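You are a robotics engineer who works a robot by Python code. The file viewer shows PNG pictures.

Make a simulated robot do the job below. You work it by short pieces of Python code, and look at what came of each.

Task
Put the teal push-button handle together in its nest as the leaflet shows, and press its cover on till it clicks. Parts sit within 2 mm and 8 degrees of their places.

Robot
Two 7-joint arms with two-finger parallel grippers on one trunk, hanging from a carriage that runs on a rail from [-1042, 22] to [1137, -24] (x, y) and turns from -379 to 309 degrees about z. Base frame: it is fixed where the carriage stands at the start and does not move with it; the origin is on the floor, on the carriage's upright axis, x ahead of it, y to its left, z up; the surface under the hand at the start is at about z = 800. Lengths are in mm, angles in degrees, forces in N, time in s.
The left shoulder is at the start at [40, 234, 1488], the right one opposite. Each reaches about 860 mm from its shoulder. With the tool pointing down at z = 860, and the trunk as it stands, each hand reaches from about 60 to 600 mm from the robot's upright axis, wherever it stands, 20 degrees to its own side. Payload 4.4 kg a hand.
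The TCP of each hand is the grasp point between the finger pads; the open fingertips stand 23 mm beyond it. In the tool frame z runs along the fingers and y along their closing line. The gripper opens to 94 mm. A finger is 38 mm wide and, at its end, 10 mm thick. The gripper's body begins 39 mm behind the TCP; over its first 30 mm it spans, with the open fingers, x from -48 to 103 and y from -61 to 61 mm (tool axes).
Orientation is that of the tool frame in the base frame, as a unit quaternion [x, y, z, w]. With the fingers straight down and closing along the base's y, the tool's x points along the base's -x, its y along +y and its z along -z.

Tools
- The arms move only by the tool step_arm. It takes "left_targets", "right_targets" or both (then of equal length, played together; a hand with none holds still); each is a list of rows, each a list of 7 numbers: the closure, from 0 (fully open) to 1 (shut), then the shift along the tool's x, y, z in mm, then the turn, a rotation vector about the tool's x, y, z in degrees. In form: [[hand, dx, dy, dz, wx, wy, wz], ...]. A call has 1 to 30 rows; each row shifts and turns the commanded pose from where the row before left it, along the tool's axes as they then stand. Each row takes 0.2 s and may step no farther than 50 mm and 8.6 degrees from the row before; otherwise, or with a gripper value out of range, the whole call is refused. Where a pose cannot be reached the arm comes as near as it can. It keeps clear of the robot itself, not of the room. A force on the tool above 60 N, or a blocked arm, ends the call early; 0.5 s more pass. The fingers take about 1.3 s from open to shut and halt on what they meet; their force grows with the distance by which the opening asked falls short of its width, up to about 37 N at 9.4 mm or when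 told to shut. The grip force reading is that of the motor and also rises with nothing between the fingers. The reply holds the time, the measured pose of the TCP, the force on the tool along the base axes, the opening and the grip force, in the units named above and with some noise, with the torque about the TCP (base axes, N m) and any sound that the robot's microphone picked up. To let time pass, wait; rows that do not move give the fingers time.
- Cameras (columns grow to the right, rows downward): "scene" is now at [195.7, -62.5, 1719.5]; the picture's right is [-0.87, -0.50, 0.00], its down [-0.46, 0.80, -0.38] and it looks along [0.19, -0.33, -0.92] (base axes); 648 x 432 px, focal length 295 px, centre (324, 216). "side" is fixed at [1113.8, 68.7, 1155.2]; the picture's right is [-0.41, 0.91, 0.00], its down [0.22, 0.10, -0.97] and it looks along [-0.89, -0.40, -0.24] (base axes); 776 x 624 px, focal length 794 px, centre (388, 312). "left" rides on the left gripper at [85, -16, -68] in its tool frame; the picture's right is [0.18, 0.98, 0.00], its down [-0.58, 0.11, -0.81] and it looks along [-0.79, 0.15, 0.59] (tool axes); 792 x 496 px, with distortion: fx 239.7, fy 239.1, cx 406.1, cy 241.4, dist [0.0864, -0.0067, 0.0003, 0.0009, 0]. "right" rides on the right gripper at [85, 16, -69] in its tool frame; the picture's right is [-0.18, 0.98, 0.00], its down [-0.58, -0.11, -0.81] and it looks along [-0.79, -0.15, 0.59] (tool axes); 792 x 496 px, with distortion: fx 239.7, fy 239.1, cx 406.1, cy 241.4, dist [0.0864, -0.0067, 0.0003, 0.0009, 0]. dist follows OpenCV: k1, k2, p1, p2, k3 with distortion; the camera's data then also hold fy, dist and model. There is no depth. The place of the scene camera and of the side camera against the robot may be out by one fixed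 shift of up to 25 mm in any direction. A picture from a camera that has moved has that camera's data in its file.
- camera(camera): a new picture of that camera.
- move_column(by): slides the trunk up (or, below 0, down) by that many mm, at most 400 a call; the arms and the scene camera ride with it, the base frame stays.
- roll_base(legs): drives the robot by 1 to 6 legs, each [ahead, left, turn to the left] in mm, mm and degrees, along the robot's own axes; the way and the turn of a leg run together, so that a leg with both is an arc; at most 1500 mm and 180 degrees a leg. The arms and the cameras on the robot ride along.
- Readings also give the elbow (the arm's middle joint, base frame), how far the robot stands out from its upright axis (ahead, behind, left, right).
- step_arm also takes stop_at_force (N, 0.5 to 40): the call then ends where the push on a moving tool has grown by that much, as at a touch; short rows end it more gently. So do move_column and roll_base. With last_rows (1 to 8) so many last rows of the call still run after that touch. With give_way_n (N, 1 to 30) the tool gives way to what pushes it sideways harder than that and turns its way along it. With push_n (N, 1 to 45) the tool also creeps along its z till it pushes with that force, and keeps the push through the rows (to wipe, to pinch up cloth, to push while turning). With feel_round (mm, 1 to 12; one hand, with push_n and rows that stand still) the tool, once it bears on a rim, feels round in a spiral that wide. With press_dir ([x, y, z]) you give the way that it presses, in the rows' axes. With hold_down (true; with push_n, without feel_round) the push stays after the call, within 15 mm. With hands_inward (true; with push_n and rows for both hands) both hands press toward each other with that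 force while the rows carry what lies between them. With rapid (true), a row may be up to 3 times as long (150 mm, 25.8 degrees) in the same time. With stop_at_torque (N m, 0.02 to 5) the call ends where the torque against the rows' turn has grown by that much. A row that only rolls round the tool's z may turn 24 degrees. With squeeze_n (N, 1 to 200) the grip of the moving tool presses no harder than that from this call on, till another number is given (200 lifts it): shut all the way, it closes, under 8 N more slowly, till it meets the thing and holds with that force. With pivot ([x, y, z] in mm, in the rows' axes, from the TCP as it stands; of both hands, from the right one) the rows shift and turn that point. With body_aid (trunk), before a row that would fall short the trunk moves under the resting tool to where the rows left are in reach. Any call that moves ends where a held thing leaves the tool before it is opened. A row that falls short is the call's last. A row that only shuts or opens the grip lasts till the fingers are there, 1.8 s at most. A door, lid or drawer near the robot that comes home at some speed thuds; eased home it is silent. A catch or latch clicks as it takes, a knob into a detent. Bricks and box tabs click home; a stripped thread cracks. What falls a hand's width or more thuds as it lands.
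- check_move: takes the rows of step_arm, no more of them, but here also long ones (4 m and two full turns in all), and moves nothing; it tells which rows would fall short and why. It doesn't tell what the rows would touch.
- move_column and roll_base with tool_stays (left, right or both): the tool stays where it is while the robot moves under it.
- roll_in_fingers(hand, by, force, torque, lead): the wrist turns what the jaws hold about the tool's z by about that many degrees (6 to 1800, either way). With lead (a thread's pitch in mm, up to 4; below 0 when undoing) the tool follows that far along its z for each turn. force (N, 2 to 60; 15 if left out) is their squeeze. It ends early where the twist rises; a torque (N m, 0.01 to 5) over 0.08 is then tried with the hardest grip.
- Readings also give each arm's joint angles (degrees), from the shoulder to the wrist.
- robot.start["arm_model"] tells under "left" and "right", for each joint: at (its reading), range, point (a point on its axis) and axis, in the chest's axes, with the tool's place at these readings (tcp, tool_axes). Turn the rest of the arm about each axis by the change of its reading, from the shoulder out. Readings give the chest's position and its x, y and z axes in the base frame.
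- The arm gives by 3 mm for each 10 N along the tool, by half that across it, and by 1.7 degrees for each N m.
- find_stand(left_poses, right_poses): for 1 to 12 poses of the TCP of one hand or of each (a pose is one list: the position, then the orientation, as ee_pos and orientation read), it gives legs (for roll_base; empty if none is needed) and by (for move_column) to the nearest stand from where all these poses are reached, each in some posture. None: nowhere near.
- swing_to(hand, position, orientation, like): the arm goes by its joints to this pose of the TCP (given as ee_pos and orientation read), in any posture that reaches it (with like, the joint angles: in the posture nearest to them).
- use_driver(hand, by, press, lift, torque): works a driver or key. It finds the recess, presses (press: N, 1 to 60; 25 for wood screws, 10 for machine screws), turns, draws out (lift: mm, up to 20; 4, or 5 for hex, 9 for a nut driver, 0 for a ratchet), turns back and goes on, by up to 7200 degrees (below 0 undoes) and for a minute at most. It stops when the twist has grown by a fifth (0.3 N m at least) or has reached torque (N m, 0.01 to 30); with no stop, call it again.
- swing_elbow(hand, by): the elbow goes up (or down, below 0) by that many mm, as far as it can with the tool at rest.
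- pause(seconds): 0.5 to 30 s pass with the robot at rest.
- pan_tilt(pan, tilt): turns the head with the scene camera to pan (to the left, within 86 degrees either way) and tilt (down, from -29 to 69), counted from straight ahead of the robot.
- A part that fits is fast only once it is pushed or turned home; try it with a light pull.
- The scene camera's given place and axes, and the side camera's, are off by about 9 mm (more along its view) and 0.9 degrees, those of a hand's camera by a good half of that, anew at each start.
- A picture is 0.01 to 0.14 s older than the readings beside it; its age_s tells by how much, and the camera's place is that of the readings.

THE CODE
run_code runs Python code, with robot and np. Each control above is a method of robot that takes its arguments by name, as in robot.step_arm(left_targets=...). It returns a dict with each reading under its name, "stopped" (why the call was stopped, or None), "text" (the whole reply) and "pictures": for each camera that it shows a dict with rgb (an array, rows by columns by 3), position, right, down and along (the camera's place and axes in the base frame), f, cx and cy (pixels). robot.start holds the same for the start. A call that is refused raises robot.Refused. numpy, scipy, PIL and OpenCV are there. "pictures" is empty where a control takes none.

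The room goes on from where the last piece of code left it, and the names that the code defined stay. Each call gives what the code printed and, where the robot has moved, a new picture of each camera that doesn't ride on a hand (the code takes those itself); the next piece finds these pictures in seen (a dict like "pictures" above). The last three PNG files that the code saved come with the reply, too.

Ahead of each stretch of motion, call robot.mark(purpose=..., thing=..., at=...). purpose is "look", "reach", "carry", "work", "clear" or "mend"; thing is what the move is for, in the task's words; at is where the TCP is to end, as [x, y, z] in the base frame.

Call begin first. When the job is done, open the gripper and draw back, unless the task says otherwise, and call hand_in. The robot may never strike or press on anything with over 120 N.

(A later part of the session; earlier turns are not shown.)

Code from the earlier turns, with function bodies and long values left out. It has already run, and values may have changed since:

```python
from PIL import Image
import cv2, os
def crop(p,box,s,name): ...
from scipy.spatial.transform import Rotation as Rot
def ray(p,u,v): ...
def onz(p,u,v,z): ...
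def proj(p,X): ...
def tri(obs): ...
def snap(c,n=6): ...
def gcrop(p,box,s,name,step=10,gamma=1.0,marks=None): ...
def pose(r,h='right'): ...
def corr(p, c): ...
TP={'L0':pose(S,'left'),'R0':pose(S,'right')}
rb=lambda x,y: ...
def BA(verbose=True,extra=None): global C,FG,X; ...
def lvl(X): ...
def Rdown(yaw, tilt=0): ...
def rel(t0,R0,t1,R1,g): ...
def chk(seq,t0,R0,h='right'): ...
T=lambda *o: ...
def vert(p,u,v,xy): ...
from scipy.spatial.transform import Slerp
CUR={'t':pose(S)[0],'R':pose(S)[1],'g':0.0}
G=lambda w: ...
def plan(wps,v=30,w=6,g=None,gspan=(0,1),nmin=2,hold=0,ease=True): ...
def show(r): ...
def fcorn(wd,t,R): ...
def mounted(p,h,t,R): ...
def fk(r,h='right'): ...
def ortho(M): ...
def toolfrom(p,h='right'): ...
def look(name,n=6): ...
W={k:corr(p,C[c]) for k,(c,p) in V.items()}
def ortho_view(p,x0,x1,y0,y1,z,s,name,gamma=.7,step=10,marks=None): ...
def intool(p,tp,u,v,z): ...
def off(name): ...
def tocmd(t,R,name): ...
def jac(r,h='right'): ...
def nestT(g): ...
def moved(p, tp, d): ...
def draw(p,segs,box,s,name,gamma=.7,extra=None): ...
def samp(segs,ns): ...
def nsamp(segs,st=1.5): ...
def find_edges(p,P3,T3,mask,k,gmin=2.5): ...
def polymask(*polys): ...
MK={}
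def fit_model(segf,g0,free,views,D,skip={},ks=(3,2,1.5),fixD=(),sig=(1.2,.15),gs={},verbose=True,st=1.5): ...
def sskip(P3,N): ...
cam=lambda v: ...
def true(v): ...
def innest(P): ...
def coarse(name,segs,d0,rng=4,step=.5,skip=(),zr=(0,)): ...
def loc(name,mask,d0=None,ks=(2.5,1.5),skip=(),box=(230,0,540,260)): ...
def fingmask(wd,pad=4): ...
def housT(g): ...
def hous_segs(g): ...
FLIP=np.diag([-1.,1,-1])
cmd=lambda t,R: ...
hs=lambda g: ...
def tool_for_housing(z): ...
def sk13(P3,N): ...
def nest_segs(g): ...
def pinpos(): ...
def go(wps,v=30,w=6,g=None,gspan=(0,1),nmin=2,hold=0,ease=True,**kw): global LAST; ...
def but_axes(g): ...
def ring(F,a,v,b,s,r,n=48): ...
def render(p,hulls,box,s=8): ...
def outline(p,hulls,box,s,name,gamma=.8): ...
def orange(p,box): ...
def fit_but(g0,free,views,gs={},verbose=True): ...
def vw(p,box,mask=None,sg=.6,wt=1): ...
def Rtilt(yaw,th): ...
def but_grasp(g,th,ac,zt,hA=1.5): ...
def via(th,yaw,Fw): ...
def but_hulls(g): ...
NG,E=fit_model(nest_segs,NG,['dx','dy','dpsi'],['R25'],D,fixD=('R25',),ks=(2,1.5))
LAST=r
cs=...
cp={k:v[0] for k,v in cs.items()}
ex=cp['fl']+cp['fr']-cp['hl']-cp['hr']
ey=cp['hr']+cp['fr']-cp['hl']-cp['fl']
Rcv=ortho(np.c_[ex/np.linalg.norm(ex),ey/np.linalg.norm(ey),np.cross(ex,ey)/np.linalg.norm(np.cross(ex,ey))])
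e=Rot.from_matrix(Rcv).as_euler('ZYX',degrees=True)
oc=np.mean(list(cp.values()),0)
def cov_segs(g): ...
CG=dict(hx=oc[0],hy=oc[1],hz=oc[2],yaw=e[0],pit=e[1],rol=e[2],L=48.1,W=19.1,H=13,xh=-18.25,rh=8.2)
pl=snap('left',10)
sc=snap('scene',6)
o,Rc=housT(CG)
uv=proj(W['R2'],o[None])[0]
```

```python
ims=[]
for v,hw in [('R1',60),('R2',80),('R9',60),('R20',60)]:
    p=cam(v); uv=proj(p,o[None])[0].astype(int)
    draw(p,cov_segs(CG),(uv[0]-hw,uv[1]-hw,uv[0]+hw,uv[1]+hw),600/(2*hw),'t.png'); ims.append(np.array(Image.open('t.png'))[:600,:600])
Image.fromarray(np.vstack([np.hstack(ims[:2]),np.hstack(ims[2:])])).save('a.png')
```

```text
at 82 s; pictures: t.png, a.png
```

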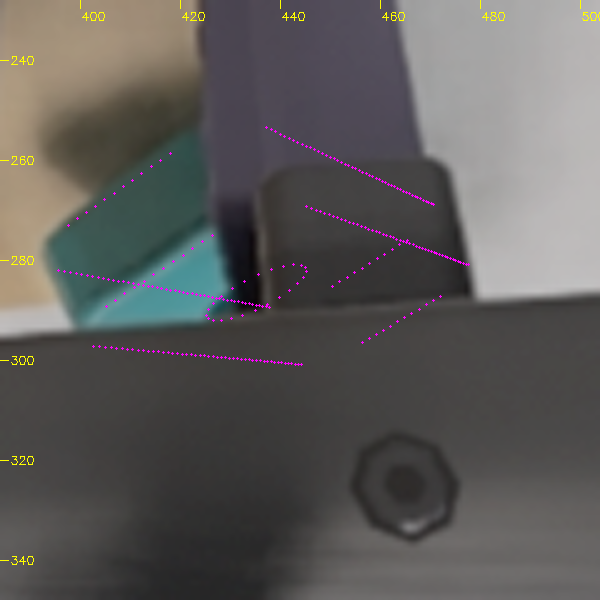

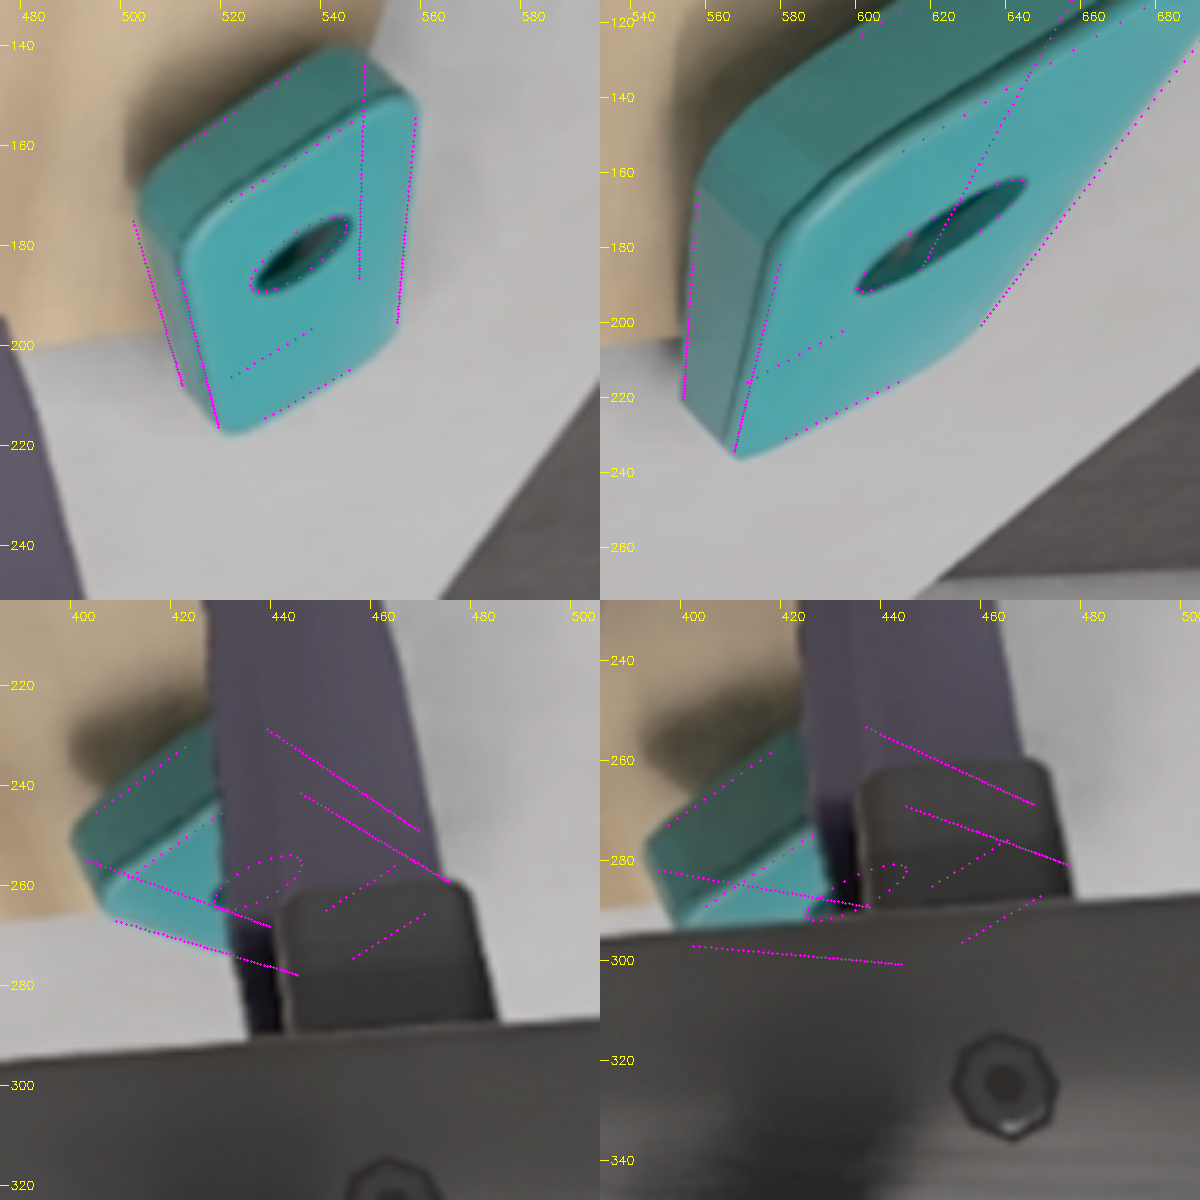

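```python
for v in ['side37','L0','R1','R2']:
    MK.setdefault(v,None)
sk={'side37':('bot+1','bend-1','top-1'),'L0':('bend+1','bot-1','tend-1','top+1'),'R1':('bend+1','bot+1','top-1','tend-1'),'R2':('bend+1','bot+1','top-1','tend-1')}
g2,E=fit_model(cov_segs,CG,['hx','hy','hz','yaw','pit','rol','H','rh','xh'],['side37','L0','R1','R2'],{},skip=sk,ks=(1.5,1.5,1.5))
o,Rc=housT(g2); print(o,Rc)
# contacts
for sx in(1,-1):
    for sy in(1,-1): print(sx,sy,o+Rc@np.array([sx*45,sy*16.5,-g2['H']]))
Rg=Rc@FLIP
board=np.array([(556.7,-316),(338,-323),(333.5,-186),(552,-179)],np.float32)
def clear(tg,Rg,wd):
    out=[]
    for sy in(1,-1):
        P=np.array([tg+Rg@np.array([x,sy*(wd/2+y),23]) for x in np.linspace(-19,19,20) for y in np.linspace(0,10,6)])
        gz=np.array([815.6 if cv2.pointPolygonTest(board,(float(p[0]),float(p[1])),True)>-2 else 800 for p in P])
        out.append((P[:,2]-gz).min().round(1))
    return out
for xi in(0,-5,5):
  for dep in(8,10,12):
    tg=o+Rc@np.array([xi,0,23-dep]); print(xi,dep,tg,clear(tg,Rg,52),clear(tg,Rg,38))
tg=o+Rc@np.array([0,0,13.]); ta=tg+Rc[:,2]*28
t0,R0=CUR['t'],CUR['R']
r=chk([(t0+[0,0,30],R0),((260,-250,925),Rdown(3)),(ta,Rg),(tg,Rg)],t0,R0)
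print(LAST['text'])
```

```text
{'hx': 537.18, 'hy': -180.71, 'hz': 828.49, 'yaw': 21.14, 'pit': 16.34, 'rol': -17.81, 'H': 14.44, 'rh': 8.41, 'xh': -18.35}
side37 204 med 0.34 None 
L0 186 med 0.23 None 
R1 194 med 0.41 None 
R2 184 med 0.33 None 
[ 537.18 -180.71  828.49] [[ 0.89 -0.42  0.14]
 [ 0.35  0.86  0.38]
 [-0.28 -0.29  0.91]]
1 1 [ 568.45 -156.52  797.79]
1 -1 [ 582.43 -184.79  807.47]
-1 1 [ 487.9  -187.67  823.12]
-1 -1 [ 501.88 -215.95  832.8 ]
0 8 [ 539.27 -174.99  842.19] [np.float64(5.3), np.float64(11.2)] [np.float64(7.3), np.float64(8.1)]
0 10 [ 538.99 -175.75  840.37] [np.float64(3.4), np.float64(9.4)] [np.float64(5.5), np.float64(6.2)]
0 12 [ 538.72 -176.51  838.54] [np.float64(1.6), np.float64(7.0)] [np.float64(3.7), np.float64(4.4)]
-5 8 [ 534.8  -176.72  843.6 ] [np.float64(6.7), np.float64(11.0)] [np.float64(8.7), np.float64(8.3)]
-5 10 [ 534.52 -177.48  841.77] [np.float64(4.8), np.float64(9.1)] [np.float64(6.9), np.float64(6.0)]
-5 12 [ 534.24 -178.24  839.95] [np.float64(3.0), np.float64(7.3)] [np.float64(5.1), np.float64(4.1)]
5 8 [ 543.75 -173.25  840.79] [np.float64(3.9), np.float64(11.0)] [np.float64(5.9), np.float64(8.3)]
5 10 [ 543.47 -174.02  838.96] [np.float64(2.0), np.float64(9.1)] [np.float64(4.1), np.float64(6.0)]
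5 12 [ 543.19 -174.78  837.13] [np.float64(0.2), np.float64(7.3)] [np.float64(2.3), np.float64(4.1)]
right hand would fall short: row 3, 4 (row 3: the arm would meet the other arm; short by 80.0 mm and 9.0 degrees; the last pose is in reach with the trunk moved by -150.0 mm; with body_aid the robot looks for a place from which the rows are in reach)
clock: 81.6
left_ee_pos: [443.5, -72.6, 1100.9]
left_orientation: [0.0, 1.0, 0.0, 0.0]
left_wrist_force: [-0.6, -0.5, -0.1]
left_mean force: [0.23, 0.21, 0.14]
left_moment: [-0.01, -0.01, 0.0]
left_grip_width: 93.9
left_grip_force: 0.0
left_joint angles: [41.3, 1.5, -64.3, 86.3, 38.2, -102.6, 66.8]
left_elbow: [296.3, 216.1, 1212.3]
right_ee_pos: [170.3, -252.9, 867.8]
right_orientation: [0.016, 1.0, 0.0, 0.004]
right_wrist_force: [0.7, 0.4, 0.8]
right_mean force: [-0.1, -0.43, -0.3]
right_moment: [0.0, -0.02, 0.03]
right_grip_width: 31.7
right_grip_force: 0.0
right_joint angles: [-17.6, 39.4, -42.3, 105.0, 15.2, -65.0, 49.1]
right_elbow: [-26.9, -456.1, 1192.9]
right joints allow a turn about the tool's z of: [160.0, -300.0]
trunk travel left (down, up): [-625.0, 145.0]
robot x, y, heading: [-2.2, 0.6, 0.1]
stands out: [493.0, 102.0, 304.0, 540.0]
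chest position: [0.6, 0.2, 1488.1]
chest axes: [[1.0, 0.0, 0.0], [0.0, 1.0, 0.0], [0.0, 0.0, 1.0]]
head pan, tilt: [-60.3, 67.5]
at 82 s; pictures: scene, side
```

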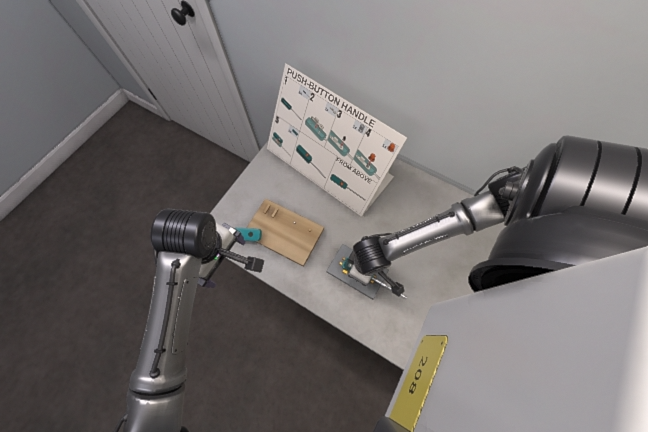

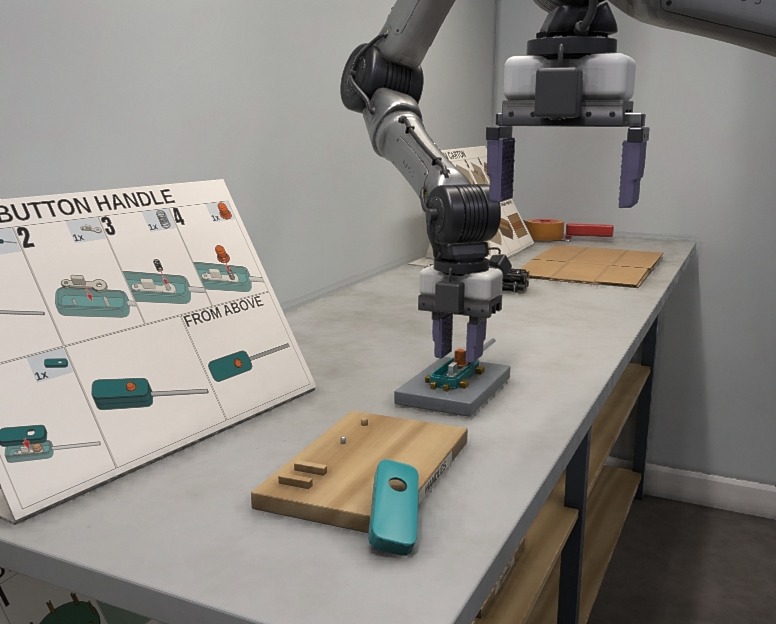

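```python
CG2=dict(g2); CG2.update(rol=-16.8,H=13.6,hz=828.6,hy=-180.9)
o,Rc=housT(CG2); Rg=Rc@FLIP
tg=o+Rc@np.array([-2,0,13.]); ta=tg+Rc[:,2]*26
OFF=np.array([0,1.8,-2.0])
tac,_=cmd(ta,Rg); tgc,_=cmd(tg,Rg)
print(tac,tgc)
for dl in [(0,100,0),(0,140,0),(-30,180,0)]:
    rr=[];t1,R1=t0,R0
    for t2,R2 in [(t0+[0,0,30],R0),((260,-250,925),Rdown(3)),(tac,Rg),(tgc,Rg)]:
        t2=np.array(t2,float); rr.append(rel(t1,R1,t2,R2,.5)); t1,R1=t2,R2
    d=FLIP.T@np.array(dl,float)
    ll=[[0,0,0,0,0,0,0],[0,*(d),0,0,0],[0]*7,[0]*7]
    print(dl,robot.check_move(right_targets=rr,left_targets=ll)['text'])
```

```text
[ 541.12 -169.09  866.99] [ 537.3  -178.62  843.11]
(0, 100, 0) right hand would fall short: row 3, 4 (row 3: the arm is stretched; short by 16.0 mm and 2.0 degrees; the last pose is in reach with the trunk moved by -150.0 mm; with body_aid the robot looks for a place from which the rows are in reach)
(0, 140, 0) right hand would fall short: row 3, 4 (row 3: the arm is stretched; short by 14.0 mm and 1.0 degrees; the last pose is in reach with the trunk moved by -150.0 mm; with body_aid the robot looks for a place from which the rows are in reach)
(-30, 180, 0) right hand would fall short: row 3, 4 (row 3: the arm is stretched; short by 13.0 mm and 1.0 degrees; the last pose is in reach with the trunk moved by -150.0 mm; with body_aid the robot looks for a place from which the rows are in reach)
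at 82 s; pictures: scene, side
```

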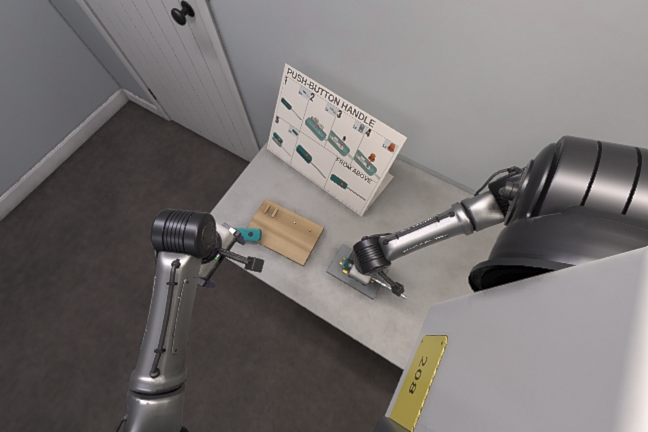

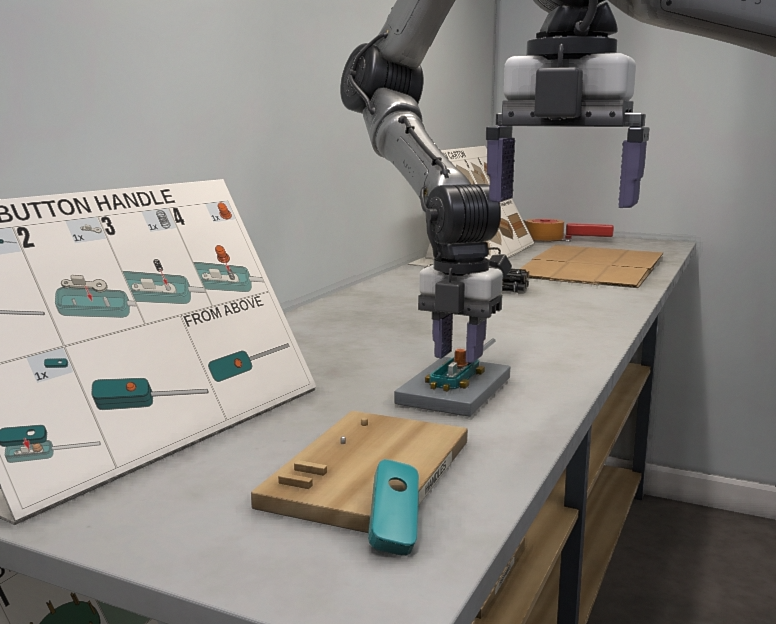

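```python
am=robot.start['arm_model']['right']; print(am)
q=lambda R: list(Rot.from_matrix(R).as_quat())
Rn=Rdown(-1.5)
r=robot.find_stand(right_poses=[list(tac)+q(Rg),list(tgc)+q(Rg),[181,-254,858]+q(Rn),[181,-254,900]+q(Rn)]); print(r['text'])
# emulate a lower trunk by raising the poses
for dz in (40,60,80,100):
    u=np.array([0,0,dz]); rr=[];t1,R1=t0,R0
    for t2,R2 in [(t0+[0,0,30],R0),((260,-250,925),Rdown(3)),(tac+u,Rg),(tgc+u,Rg),(tac+u+[0,0,15],Rg),(np.array([181,-254,900])+u,Rn),(np.array([181,-254,858])+u,Rn),(np.array([181,-254,950])+u,Rn)]:
        t2=np.array(t2,float); rr.append(rel(t1,R1,t2,R2,.5)); t1,R1=t2,R2
    d=FLIP.T@np.array((0,130,0),float)
    ll=[[0,0,0,0,0,0,0],[0,*(d),0,0,0]]+[[0]*7]*6
    print(dz,robot.check_move(right_targets=rr,left_targets=ll)['text'])
```

```text
{'at': [-4.12, 65.13, -28.17, 117.82, 51.8, -76.27, 37.99], 'range': [[-66.0, 170.0], [-23.0, 147.0], [-147.0, 147.0], [2.0, 144.0], [-164.0, 164.0], [-115.0, 115.0], [-172.0, 172.0]], 'point': [[40.0, -161.4, 0.0], [40.0, -234.3, 0.0], [36.6, -336.3, -47.1], [55.2, -567.9, -172.4], [146.4, -527.7, -215.9], [315.6, -395.1, -268.6], [315.6, -395.2, -323.6]], 'axis': [[0.0, -1.0, 0.0], [-0.9974, 0.0, 0.0718], [-0.0302, -0.9073, -0.4194], [0.5283, -0.3707, 0.7639], [0.7645, 0.5991, -0.238], [0.617, -0.787, 0.0009], [0.0001, -0.0011, -1.0]], 'slides': [False, False, False, False, False, False, False], 'tcp': [315.6, -395.3, -430.6], 'tool_axes': [[-1.0, -0.0018, -0.0001], [-0.0018, 1.0, -0.0011], [0.0001, -0.0011, -1.0]]}
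legs: [[89.2, -1.9, 0.0], [0.0, 0.0, 15.0]]
by: -100.0
40 every row is in reach
60 every row is in reach
80 every row is in reach
100 every row is in reach
at 82 s; pictures: scene, side
```

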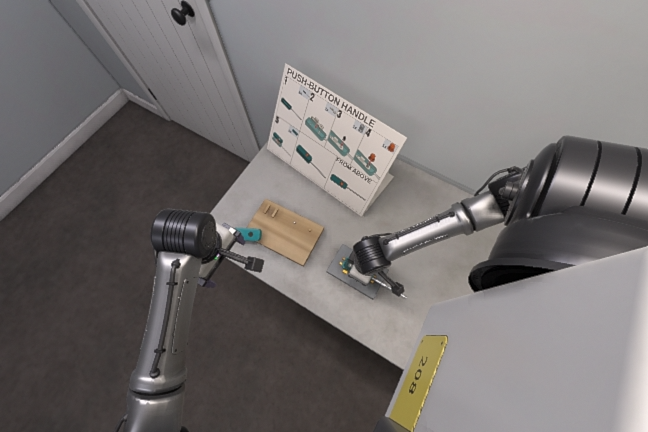

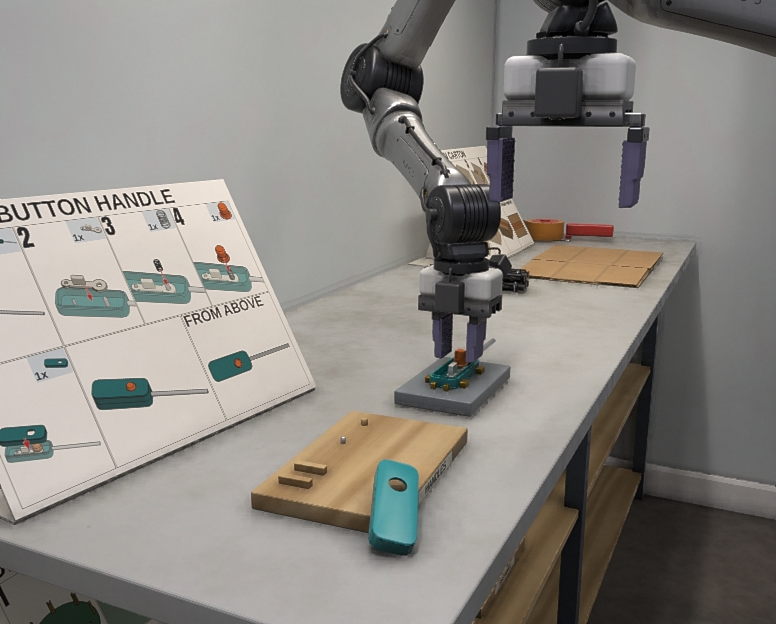

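```python
u=np.array([0,0,80.])
t0,R0=CUR['t'].copy(),CUR['R'].copy()
rows,t1,R1,g1=plan([(t0+[0,0,24],R0),(t0+[50,2,52],R0),(tac+u,Rg)],v=30,w=4,g=G(52),gspan=(.25,.7))
n=len(rows); print(n)
wl=np.sin(np.linspace(0,np.pi,12))[1:-1]; wl=np.r_[wl/wl.sum(),np.zeros(n-10)]
dl=FLIP.T@np.array([0,140.,0])
lrows=[[0,*(dl*a),0,0,0] for a in wl]
c=robot.check_move(right_targets=rows,left_targets=lrows); print(c['text'])
if 'every row' in c['text']:
    robot.mark(purpose='reach',thing='cover',at=[float(x) for x in tgc])
    r=robot.step_arm(right_targets=rows,left_targets=lrows); LAST=r; CUR.update(t=t1,R=R1,g=g1); show(r)
    if not r['stopped']:
        r=robot.move_column(by=-80); LAST=r; CUR['t']=CUR['t']-u; print(r['text'])
        look('R38')
```

```text
16
every row is in reach
t 85.3 pos [ 539.4 -168.   946.7] cmd [ 541.12 -169.09  946.99] rot err [-0.21  0.05  0.36] F [0.3, 0.0, -0.2] M [-0.03, -0.02, 0.01] w 51.2 gf 0.1 stopped None
   joints [40.1, 7.0, -54.1, 47.7, 23.4, -92.4, 10.2] chest [0.5, 0.1, 1488.1] {"left joints allow a turn about the tool's z of": [260.0, -130.0], "right joints allow a turn about the tool's z of": [180.0, -190.0]}
clock: 86.8
left_ee_pos: [443.7, 66.8, 1020.9]
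left_orientation: [0.0, 1.0, 0.0, 0.0]
left_wrist_force: [0.0, 0.1, -0.4]
left_moment: [-0.02, 0.02, 0.0]
left_grip_width: 93.9
left_grip_force: 0.0
left_joint angles: [37.6, 20.5, -59.2, 101.7, 43.0, -102.8, 61.8]
left_elbow: [273.1, 339.6, 1132.5]
right_ee_pos: [539.7, -169.6, 867.1]
right_orientation: [-0.203, 0.958, -0.17, -0.111]
right_wrist_force: [0.0, 0.1, -0.1]
right_moment: [0.02, -0.01, -0.02]
right_grip_width: 51.2
right_grip_force: 0.0
right_joint angles: [40.5, 7.5, -55.6, 47.9, 24.8, -92.2, 10.9]
right_elbow: [297.6, -257.1, 1135.2]
trunk travel left (down, up): [-545.0, 225.0]
robot x, y, heading: [-2.2, 0.6, 0.1]
stands out: [622.0, 94.0, 415.0, 342.0]
chest position: [0.2, 0.2, 1407.2]
chest axes: [[1.0, 0.0, 0.0003], [0.0, 1.0, 0.0001], [-0.0003, -0.0001, 1.0]]
head pan, tilt: [-60.3, 67.5]
R38 true [ 540.73 -167.82  866.56] true-cmd [-0.39  1.27 -0.43] rot [-0.11 -0.    0.35]
at 87 s; pictures: scene, side, R38.png
```

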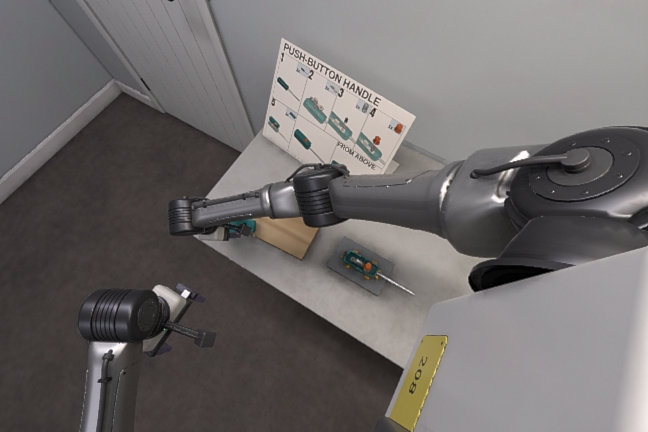

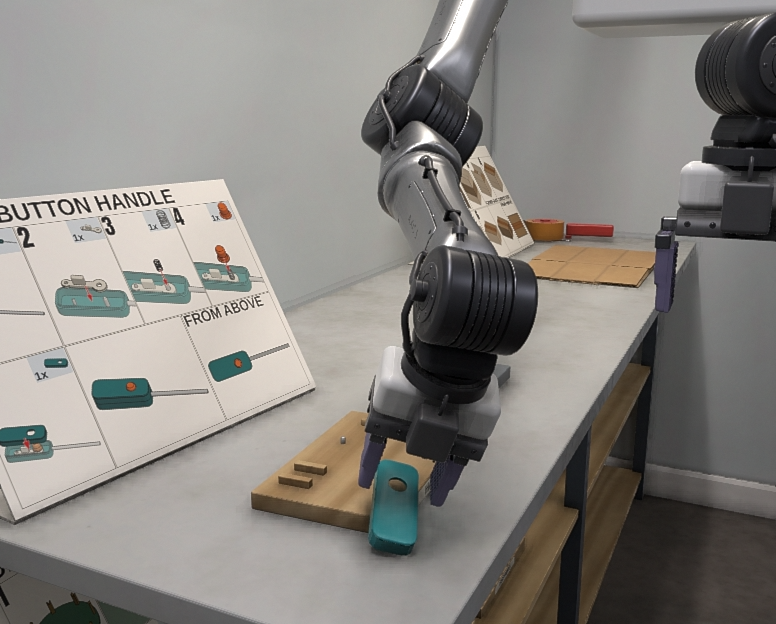

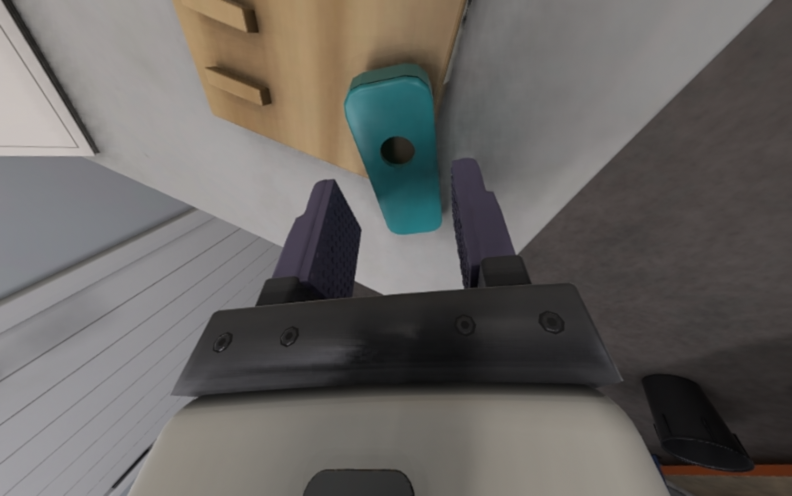

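```python
draw(W['R38'],cov_segs(CG2),(320,50,480,250),6,'a.png')
MK['R38']=fingmask(51.5)
sk['R38']=('bend+1','bot-1','bot+1','tend-1')
g3,E=fit_model(cov_segs,CG2,['hx','hy','hz','yaw','pit','rol'],['R38'],{},skip=sk,ks=(1.5,1.5,1.5,1.5))
draw(W['R38'],cov_segs(g3),(320,50,480,250),6,'b.png',extra=E['R38'][1][E['R38'][0]])
o3,R3=housT(g3); t,R=TP['R38']; print('cover in tool',R.T@(o3-t),np.degrees(Rot.from_matrix(R.T@R3@FLIP).as_rotvec()))
```

```text
{'hx': 536.6, 'hy': -179.62, 'hz': 829.15, 'yaw': 20.63, 'pit': 16.59, 'rol': -16.74}
R38 177 med 0.12 None 
cover in tool [-2.71  2.04 39.3 ] [-0.4   0.43  0.7 ]
at 87 s; pictures: a.png, b.png
```

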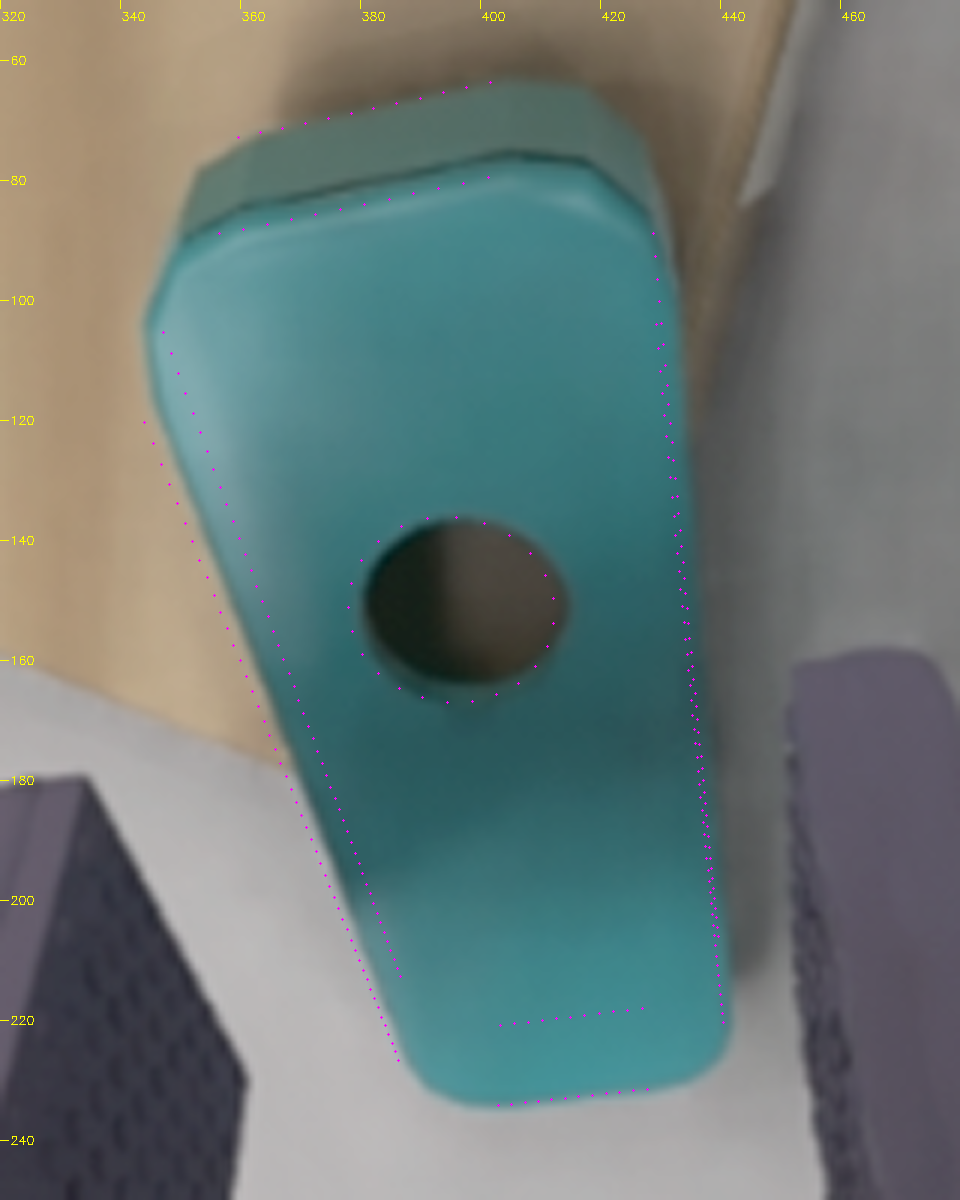

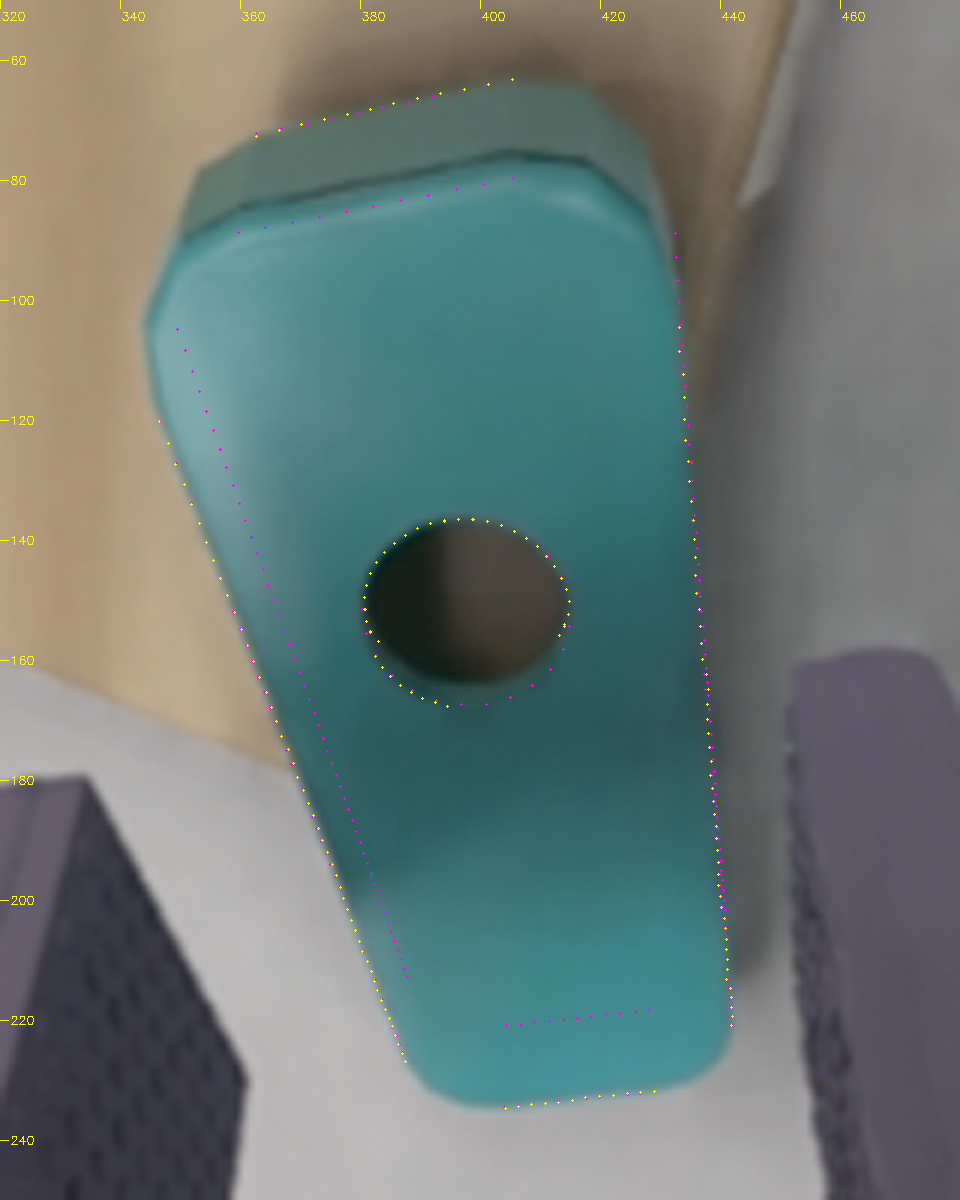

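```python
Rc_=CUR['R']; tn=CUR['t']+Rc_@np.array([-.7,1.7,26.8]); Rn_=Rc_@Rot.from_rotvec(np.radians([-.4,.43,.7])).as_matrix()
robot.mark(purpose='reach',thing='cover',at=[float(x) for x in tn])
r=go([(CUR['t']+Rc_@np.array([-.6,1.5,12]),Rn_),(tn,Rn_)],v=7,g=G(48),gspan=(0,.5),stop_at_force=5)
look('R39')
MK['R39']=fingmask(48)
sk['R39']=sk['R38']
g4,E=fit_model(cov_segs,g3,['hx','hy','hz','yaw','pit','rol'],['R39'],{},skip=sk,ks=(3,2,1.5,1.5))
draw(W['R39'],cov_segs(g4),(290,0,500,250),5,'b.png',extra=E['R39'][1][E['R39'][0]])
o3,R3=housT(g4); t,R=TP['R39']; print('cover in tool',R.T@(o3-t),np.degrees(Rot.from_matrix(R.T@R3@FLIP).as_rotvec()))
```

```text
t 88.7 pos [ 536.3 -175.8  843.1] cmd [ 537.09 -177.21  841.7 ] rot err [-0.18 -0.26  0.05] F [-0.2, 0.7, 0.2] M [-0.03, 0.01, -0.01] w 48.2 gf 0.0 stopped None
   joints [40.4, 5.8, -55.4, 41.3, 24.4, -87.3, 10.2] chest [-0.0, 0.2, 1407.2] {"right joints allow a turn about the tool's z of": [180.0, -190.0]}
R39 true [ 537.19 -176.18  840.82] true-cmd [ 0.1   1.03 -0.88] rot [-0.17 -0.23  0.05]
{'hx': 536.16, 'hy': -179.84, 'hz': 829.16, 'yaw': 20.46, 'pit': 16.73, 'rol': -16.42}
R39 149 med 0.25 None 
cover in tool [-1.15  0.48 12.21] [-0.42  0.28 -0.24]
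at 89 s; pictures: scene, side, R39.png, b.png
```

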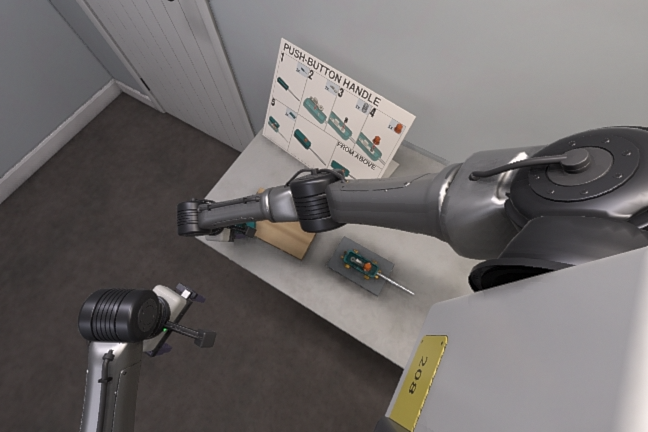

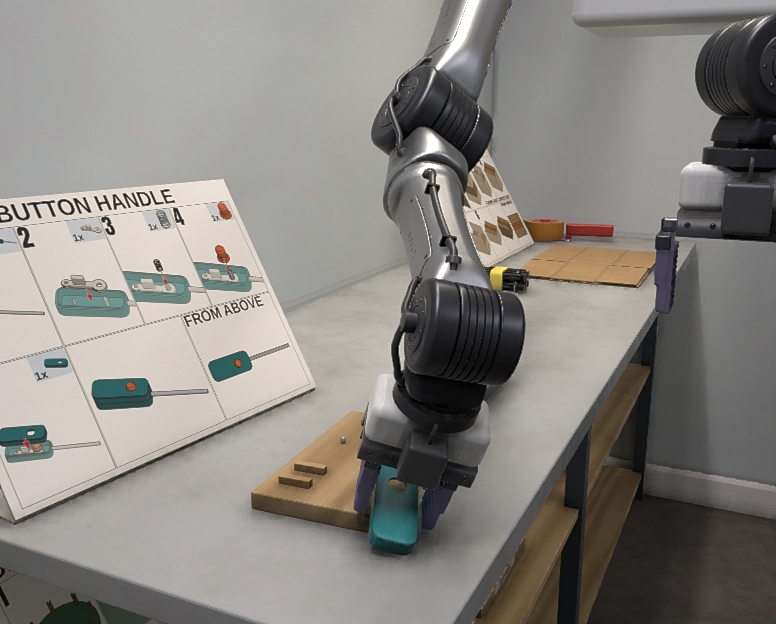

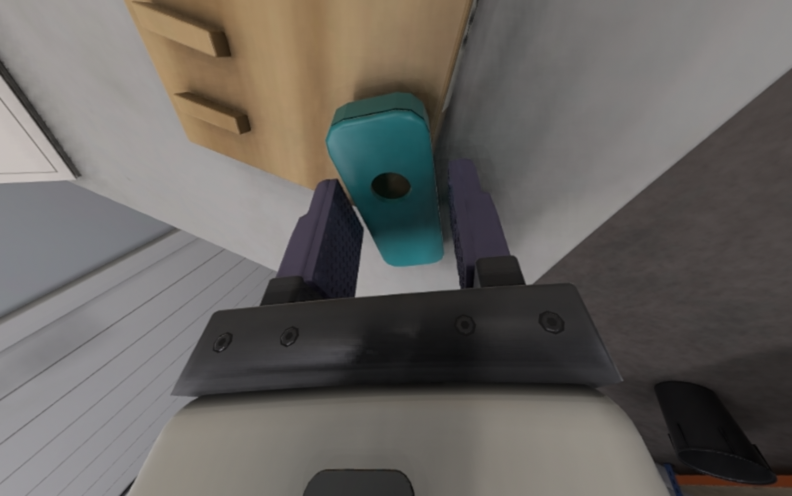

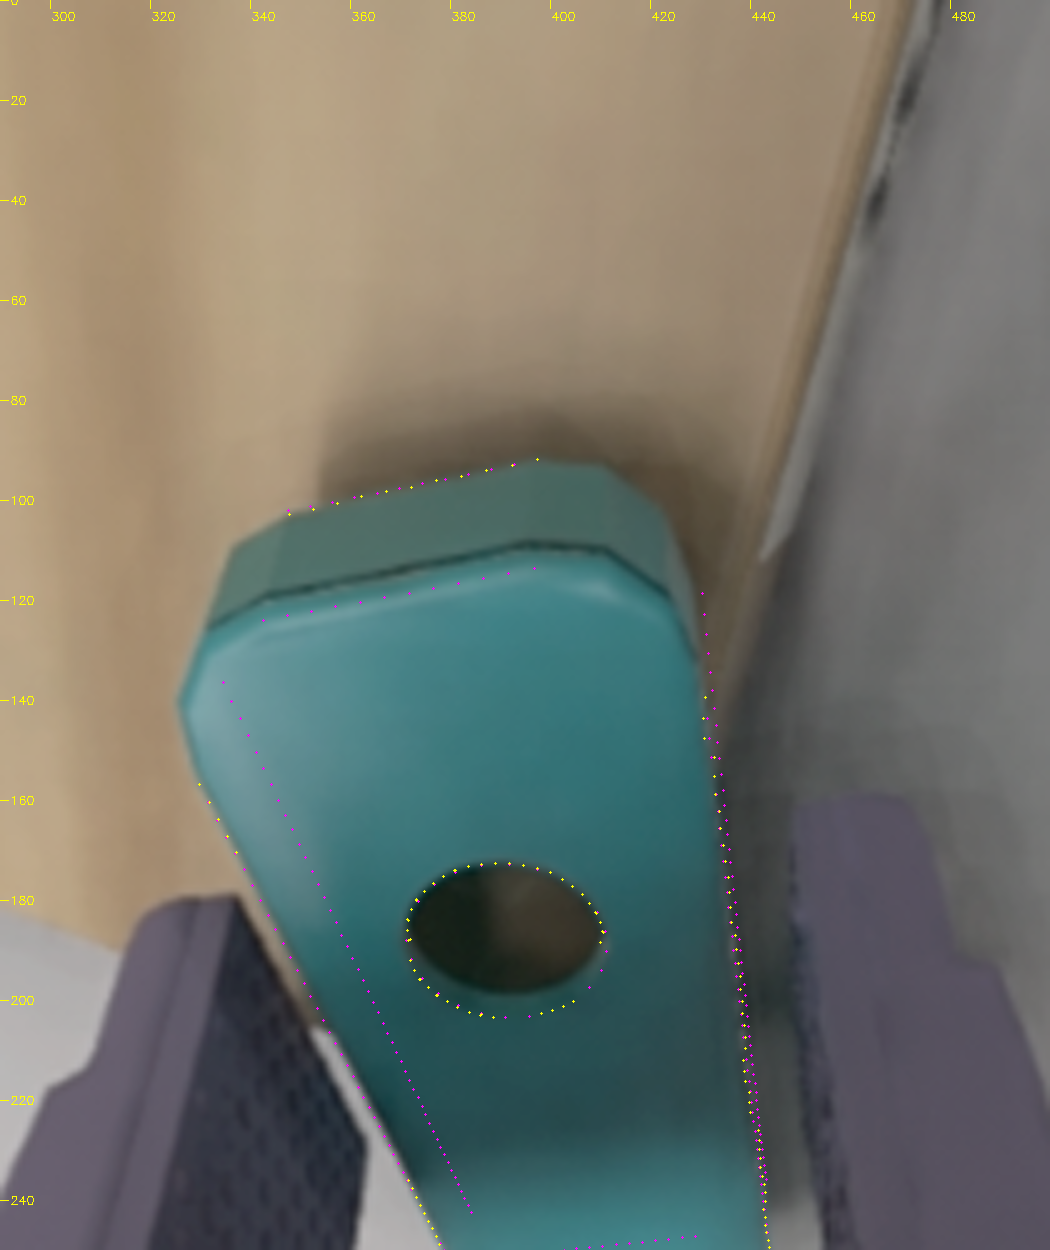

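```python
r=robot.step_arm(right_targets=[[1,0,0,0,0,0,0]],squeeze_n=30); LAST=r; CUR['g']=1.0; show(r)
look('R40')
MK['R40']=fingmask(r['right_grip_width'],pad=2)
sk['R40']=sk['R38']
g5,E=fit_model(cov_segs,g4,['hx','hy','hz','yaw','pit','rol'],['R40'],{},skip=sk,ks=(3,2,1.5,1.5))
draw(W['R40'],cov_segs(g5),(300,70,500,290),5,'b.png',extra=E['R40'][1][E['R40'][0]])
o3,R3=housT(g5); t,R=TP['R40']; print('cover in tool',R.T@(o3-t),np.degrees(Rot.from_matrix(R.T@R3@FLIP).as_rotvec()))
```

```text
t 89.9 pos [ 536.2 -175.8  843.1] cmd [ 537.09 -177.21  841.7 ] rot err [-0.18 -0.26  0.05] F [-1.1, -0.3, 0.6] M [0.0, 0.02, 0.0] w 37.6 gf 28.8 stopped None
   joints [40.4, 5.8, -55.4, 41.3, 24.4, -87.3, 10.2] chest [-0.0, 0.2, 1407.1] {'left_mean force': [-0.17, 0.21, -0.01], 'right_mean force': [-0.14, -0.05, -0.13], "right joints allow a turn about the tool's z of": [180.0, -190.0]}
R40 true [ 537.2  -176.17  840.83] true-cmd [ 0.11  1.04 -0.87] rot [-0.16 -0.24  0.05]
{'hx': 536.39, 'hy': -179.99, 'hz': 828.75, 'yaw': 19.77, 'pit': 15.89, 'rol': -16.86}
R40 107 med 0.14 None 
cover in tool [-1.41  0.38 12.62] [-0.17 -0.33  0.62]
at 90 s; pictures: scene, side, R40.png, b.png
```

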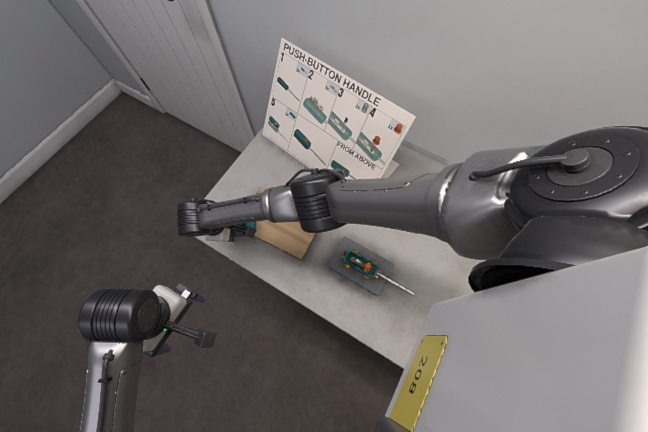

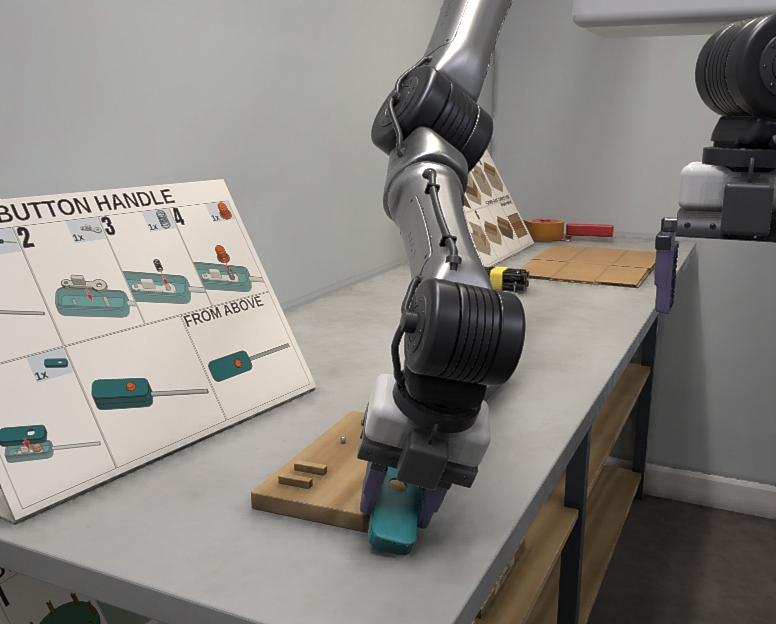

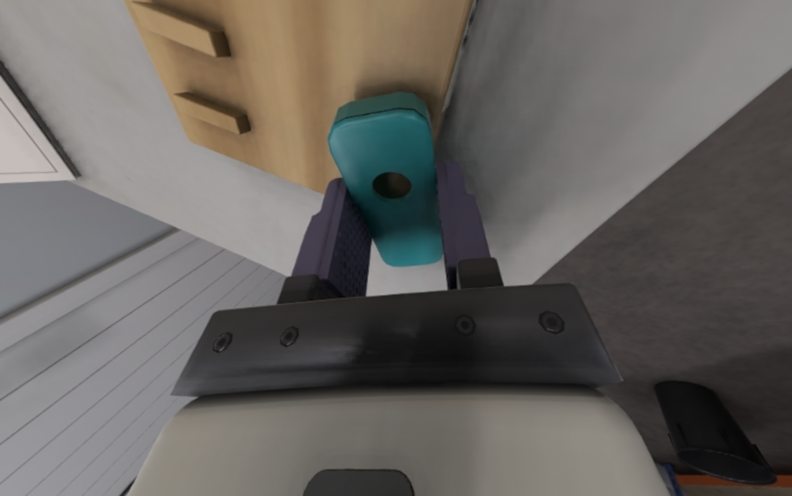

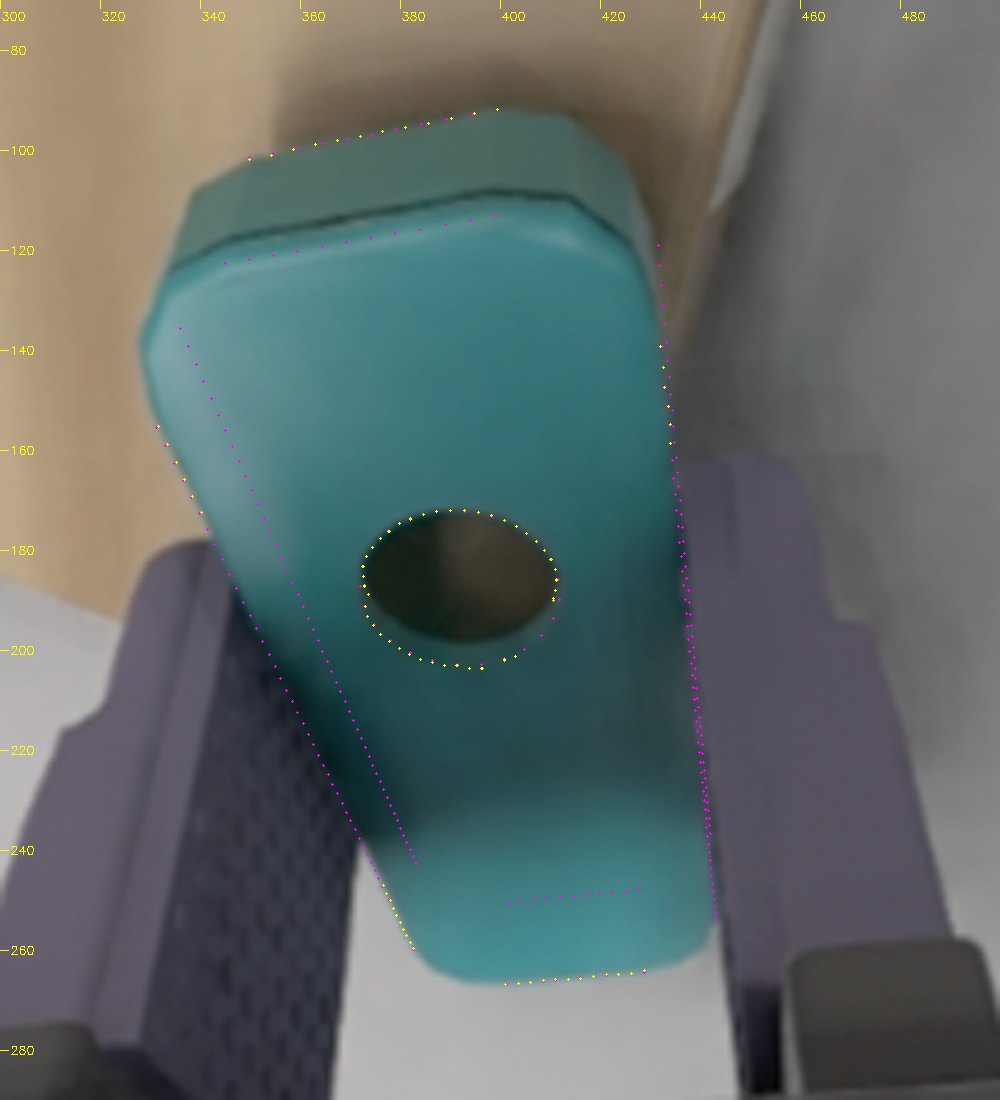

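```python
t,R=TP['R40']; o3,R3=housT(g5); CT=R.T@(o3-t); CR=R.T@R3   # cover in tool
psi=NG['psi']+NG['dpsi']; Rh=Rot.from_euler('z',psi,degrees=True).as_matrix()
hc=np.array([NG['x0'],NG['y0'],0])+Rot.from_euler('z',NG['psi'],degrees=True).as_matrix()@np.array([NG['dx'],NG['dy'],0])
def tool_for(ztop):
    Rt=Rh@CR.T; return hc+[0,0,ztop]-Rt@CT,Rt
OFF=np.array([-1,1.5,-2.2])
th,Rt=tool_for(857+13.6); thc,_=cmd(th,Rt); print(hc,th,thc)
t0,R0=CUR['t'].copy(),CUR['R'].copy()
wps=[(t0+[1,3,18],R0),(t0+[-50,-12,52],Slerp([0,1],Rot.from_matrix([R0,Rt]))(.25).as_matrix()),(thc+[60,3,14],Rt),(thc,Rt)]
rows,*_=plan(wps,v=28,w=4); print(len(rows))
c=robot.check_move(right_targets=rows); print(c['text'])
if 'every row' in c['text']:
    robot.mark(purpose='carry',thing='cover',at=[float(x) for x in cmd(*tool_for(844))[0]])
    go(wps,v=28,w=4); look('R41'); W['side41']=corr(snap('side',8),C['side'])
```

```text
[ 181.09 -252.79    0.  ] [ 179.75 -253.11  883.23] [ 180.75 -254.61  885.43]
17
every row is in reach
t 93.7 pos [ 179.6 -255.9  884.3] cmd [ 180.75 -254.61  885.43] rot err [ 0.05 -0.1   0.18] F [0.0, -0.1, -0.2] M [0.03, 0.0, 0.01] w 37.5 gf 29.2 stopped None
   joints [-19.6, 45.6, -37.6, 123.6, 19.8, -78.7, 50.7] chest [-0.1, 0.2, 1407.0] {"right joints allow a turn about the tool's z of": [170.0, -290.0]}
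R41 true [ 179.94 -255.05  882.19] true-cmd [-0.82 -0.44 -3.24] rot [ 0.21 -0.13  0.12]
at 94 s; pictures: scene, side, R41.png
```

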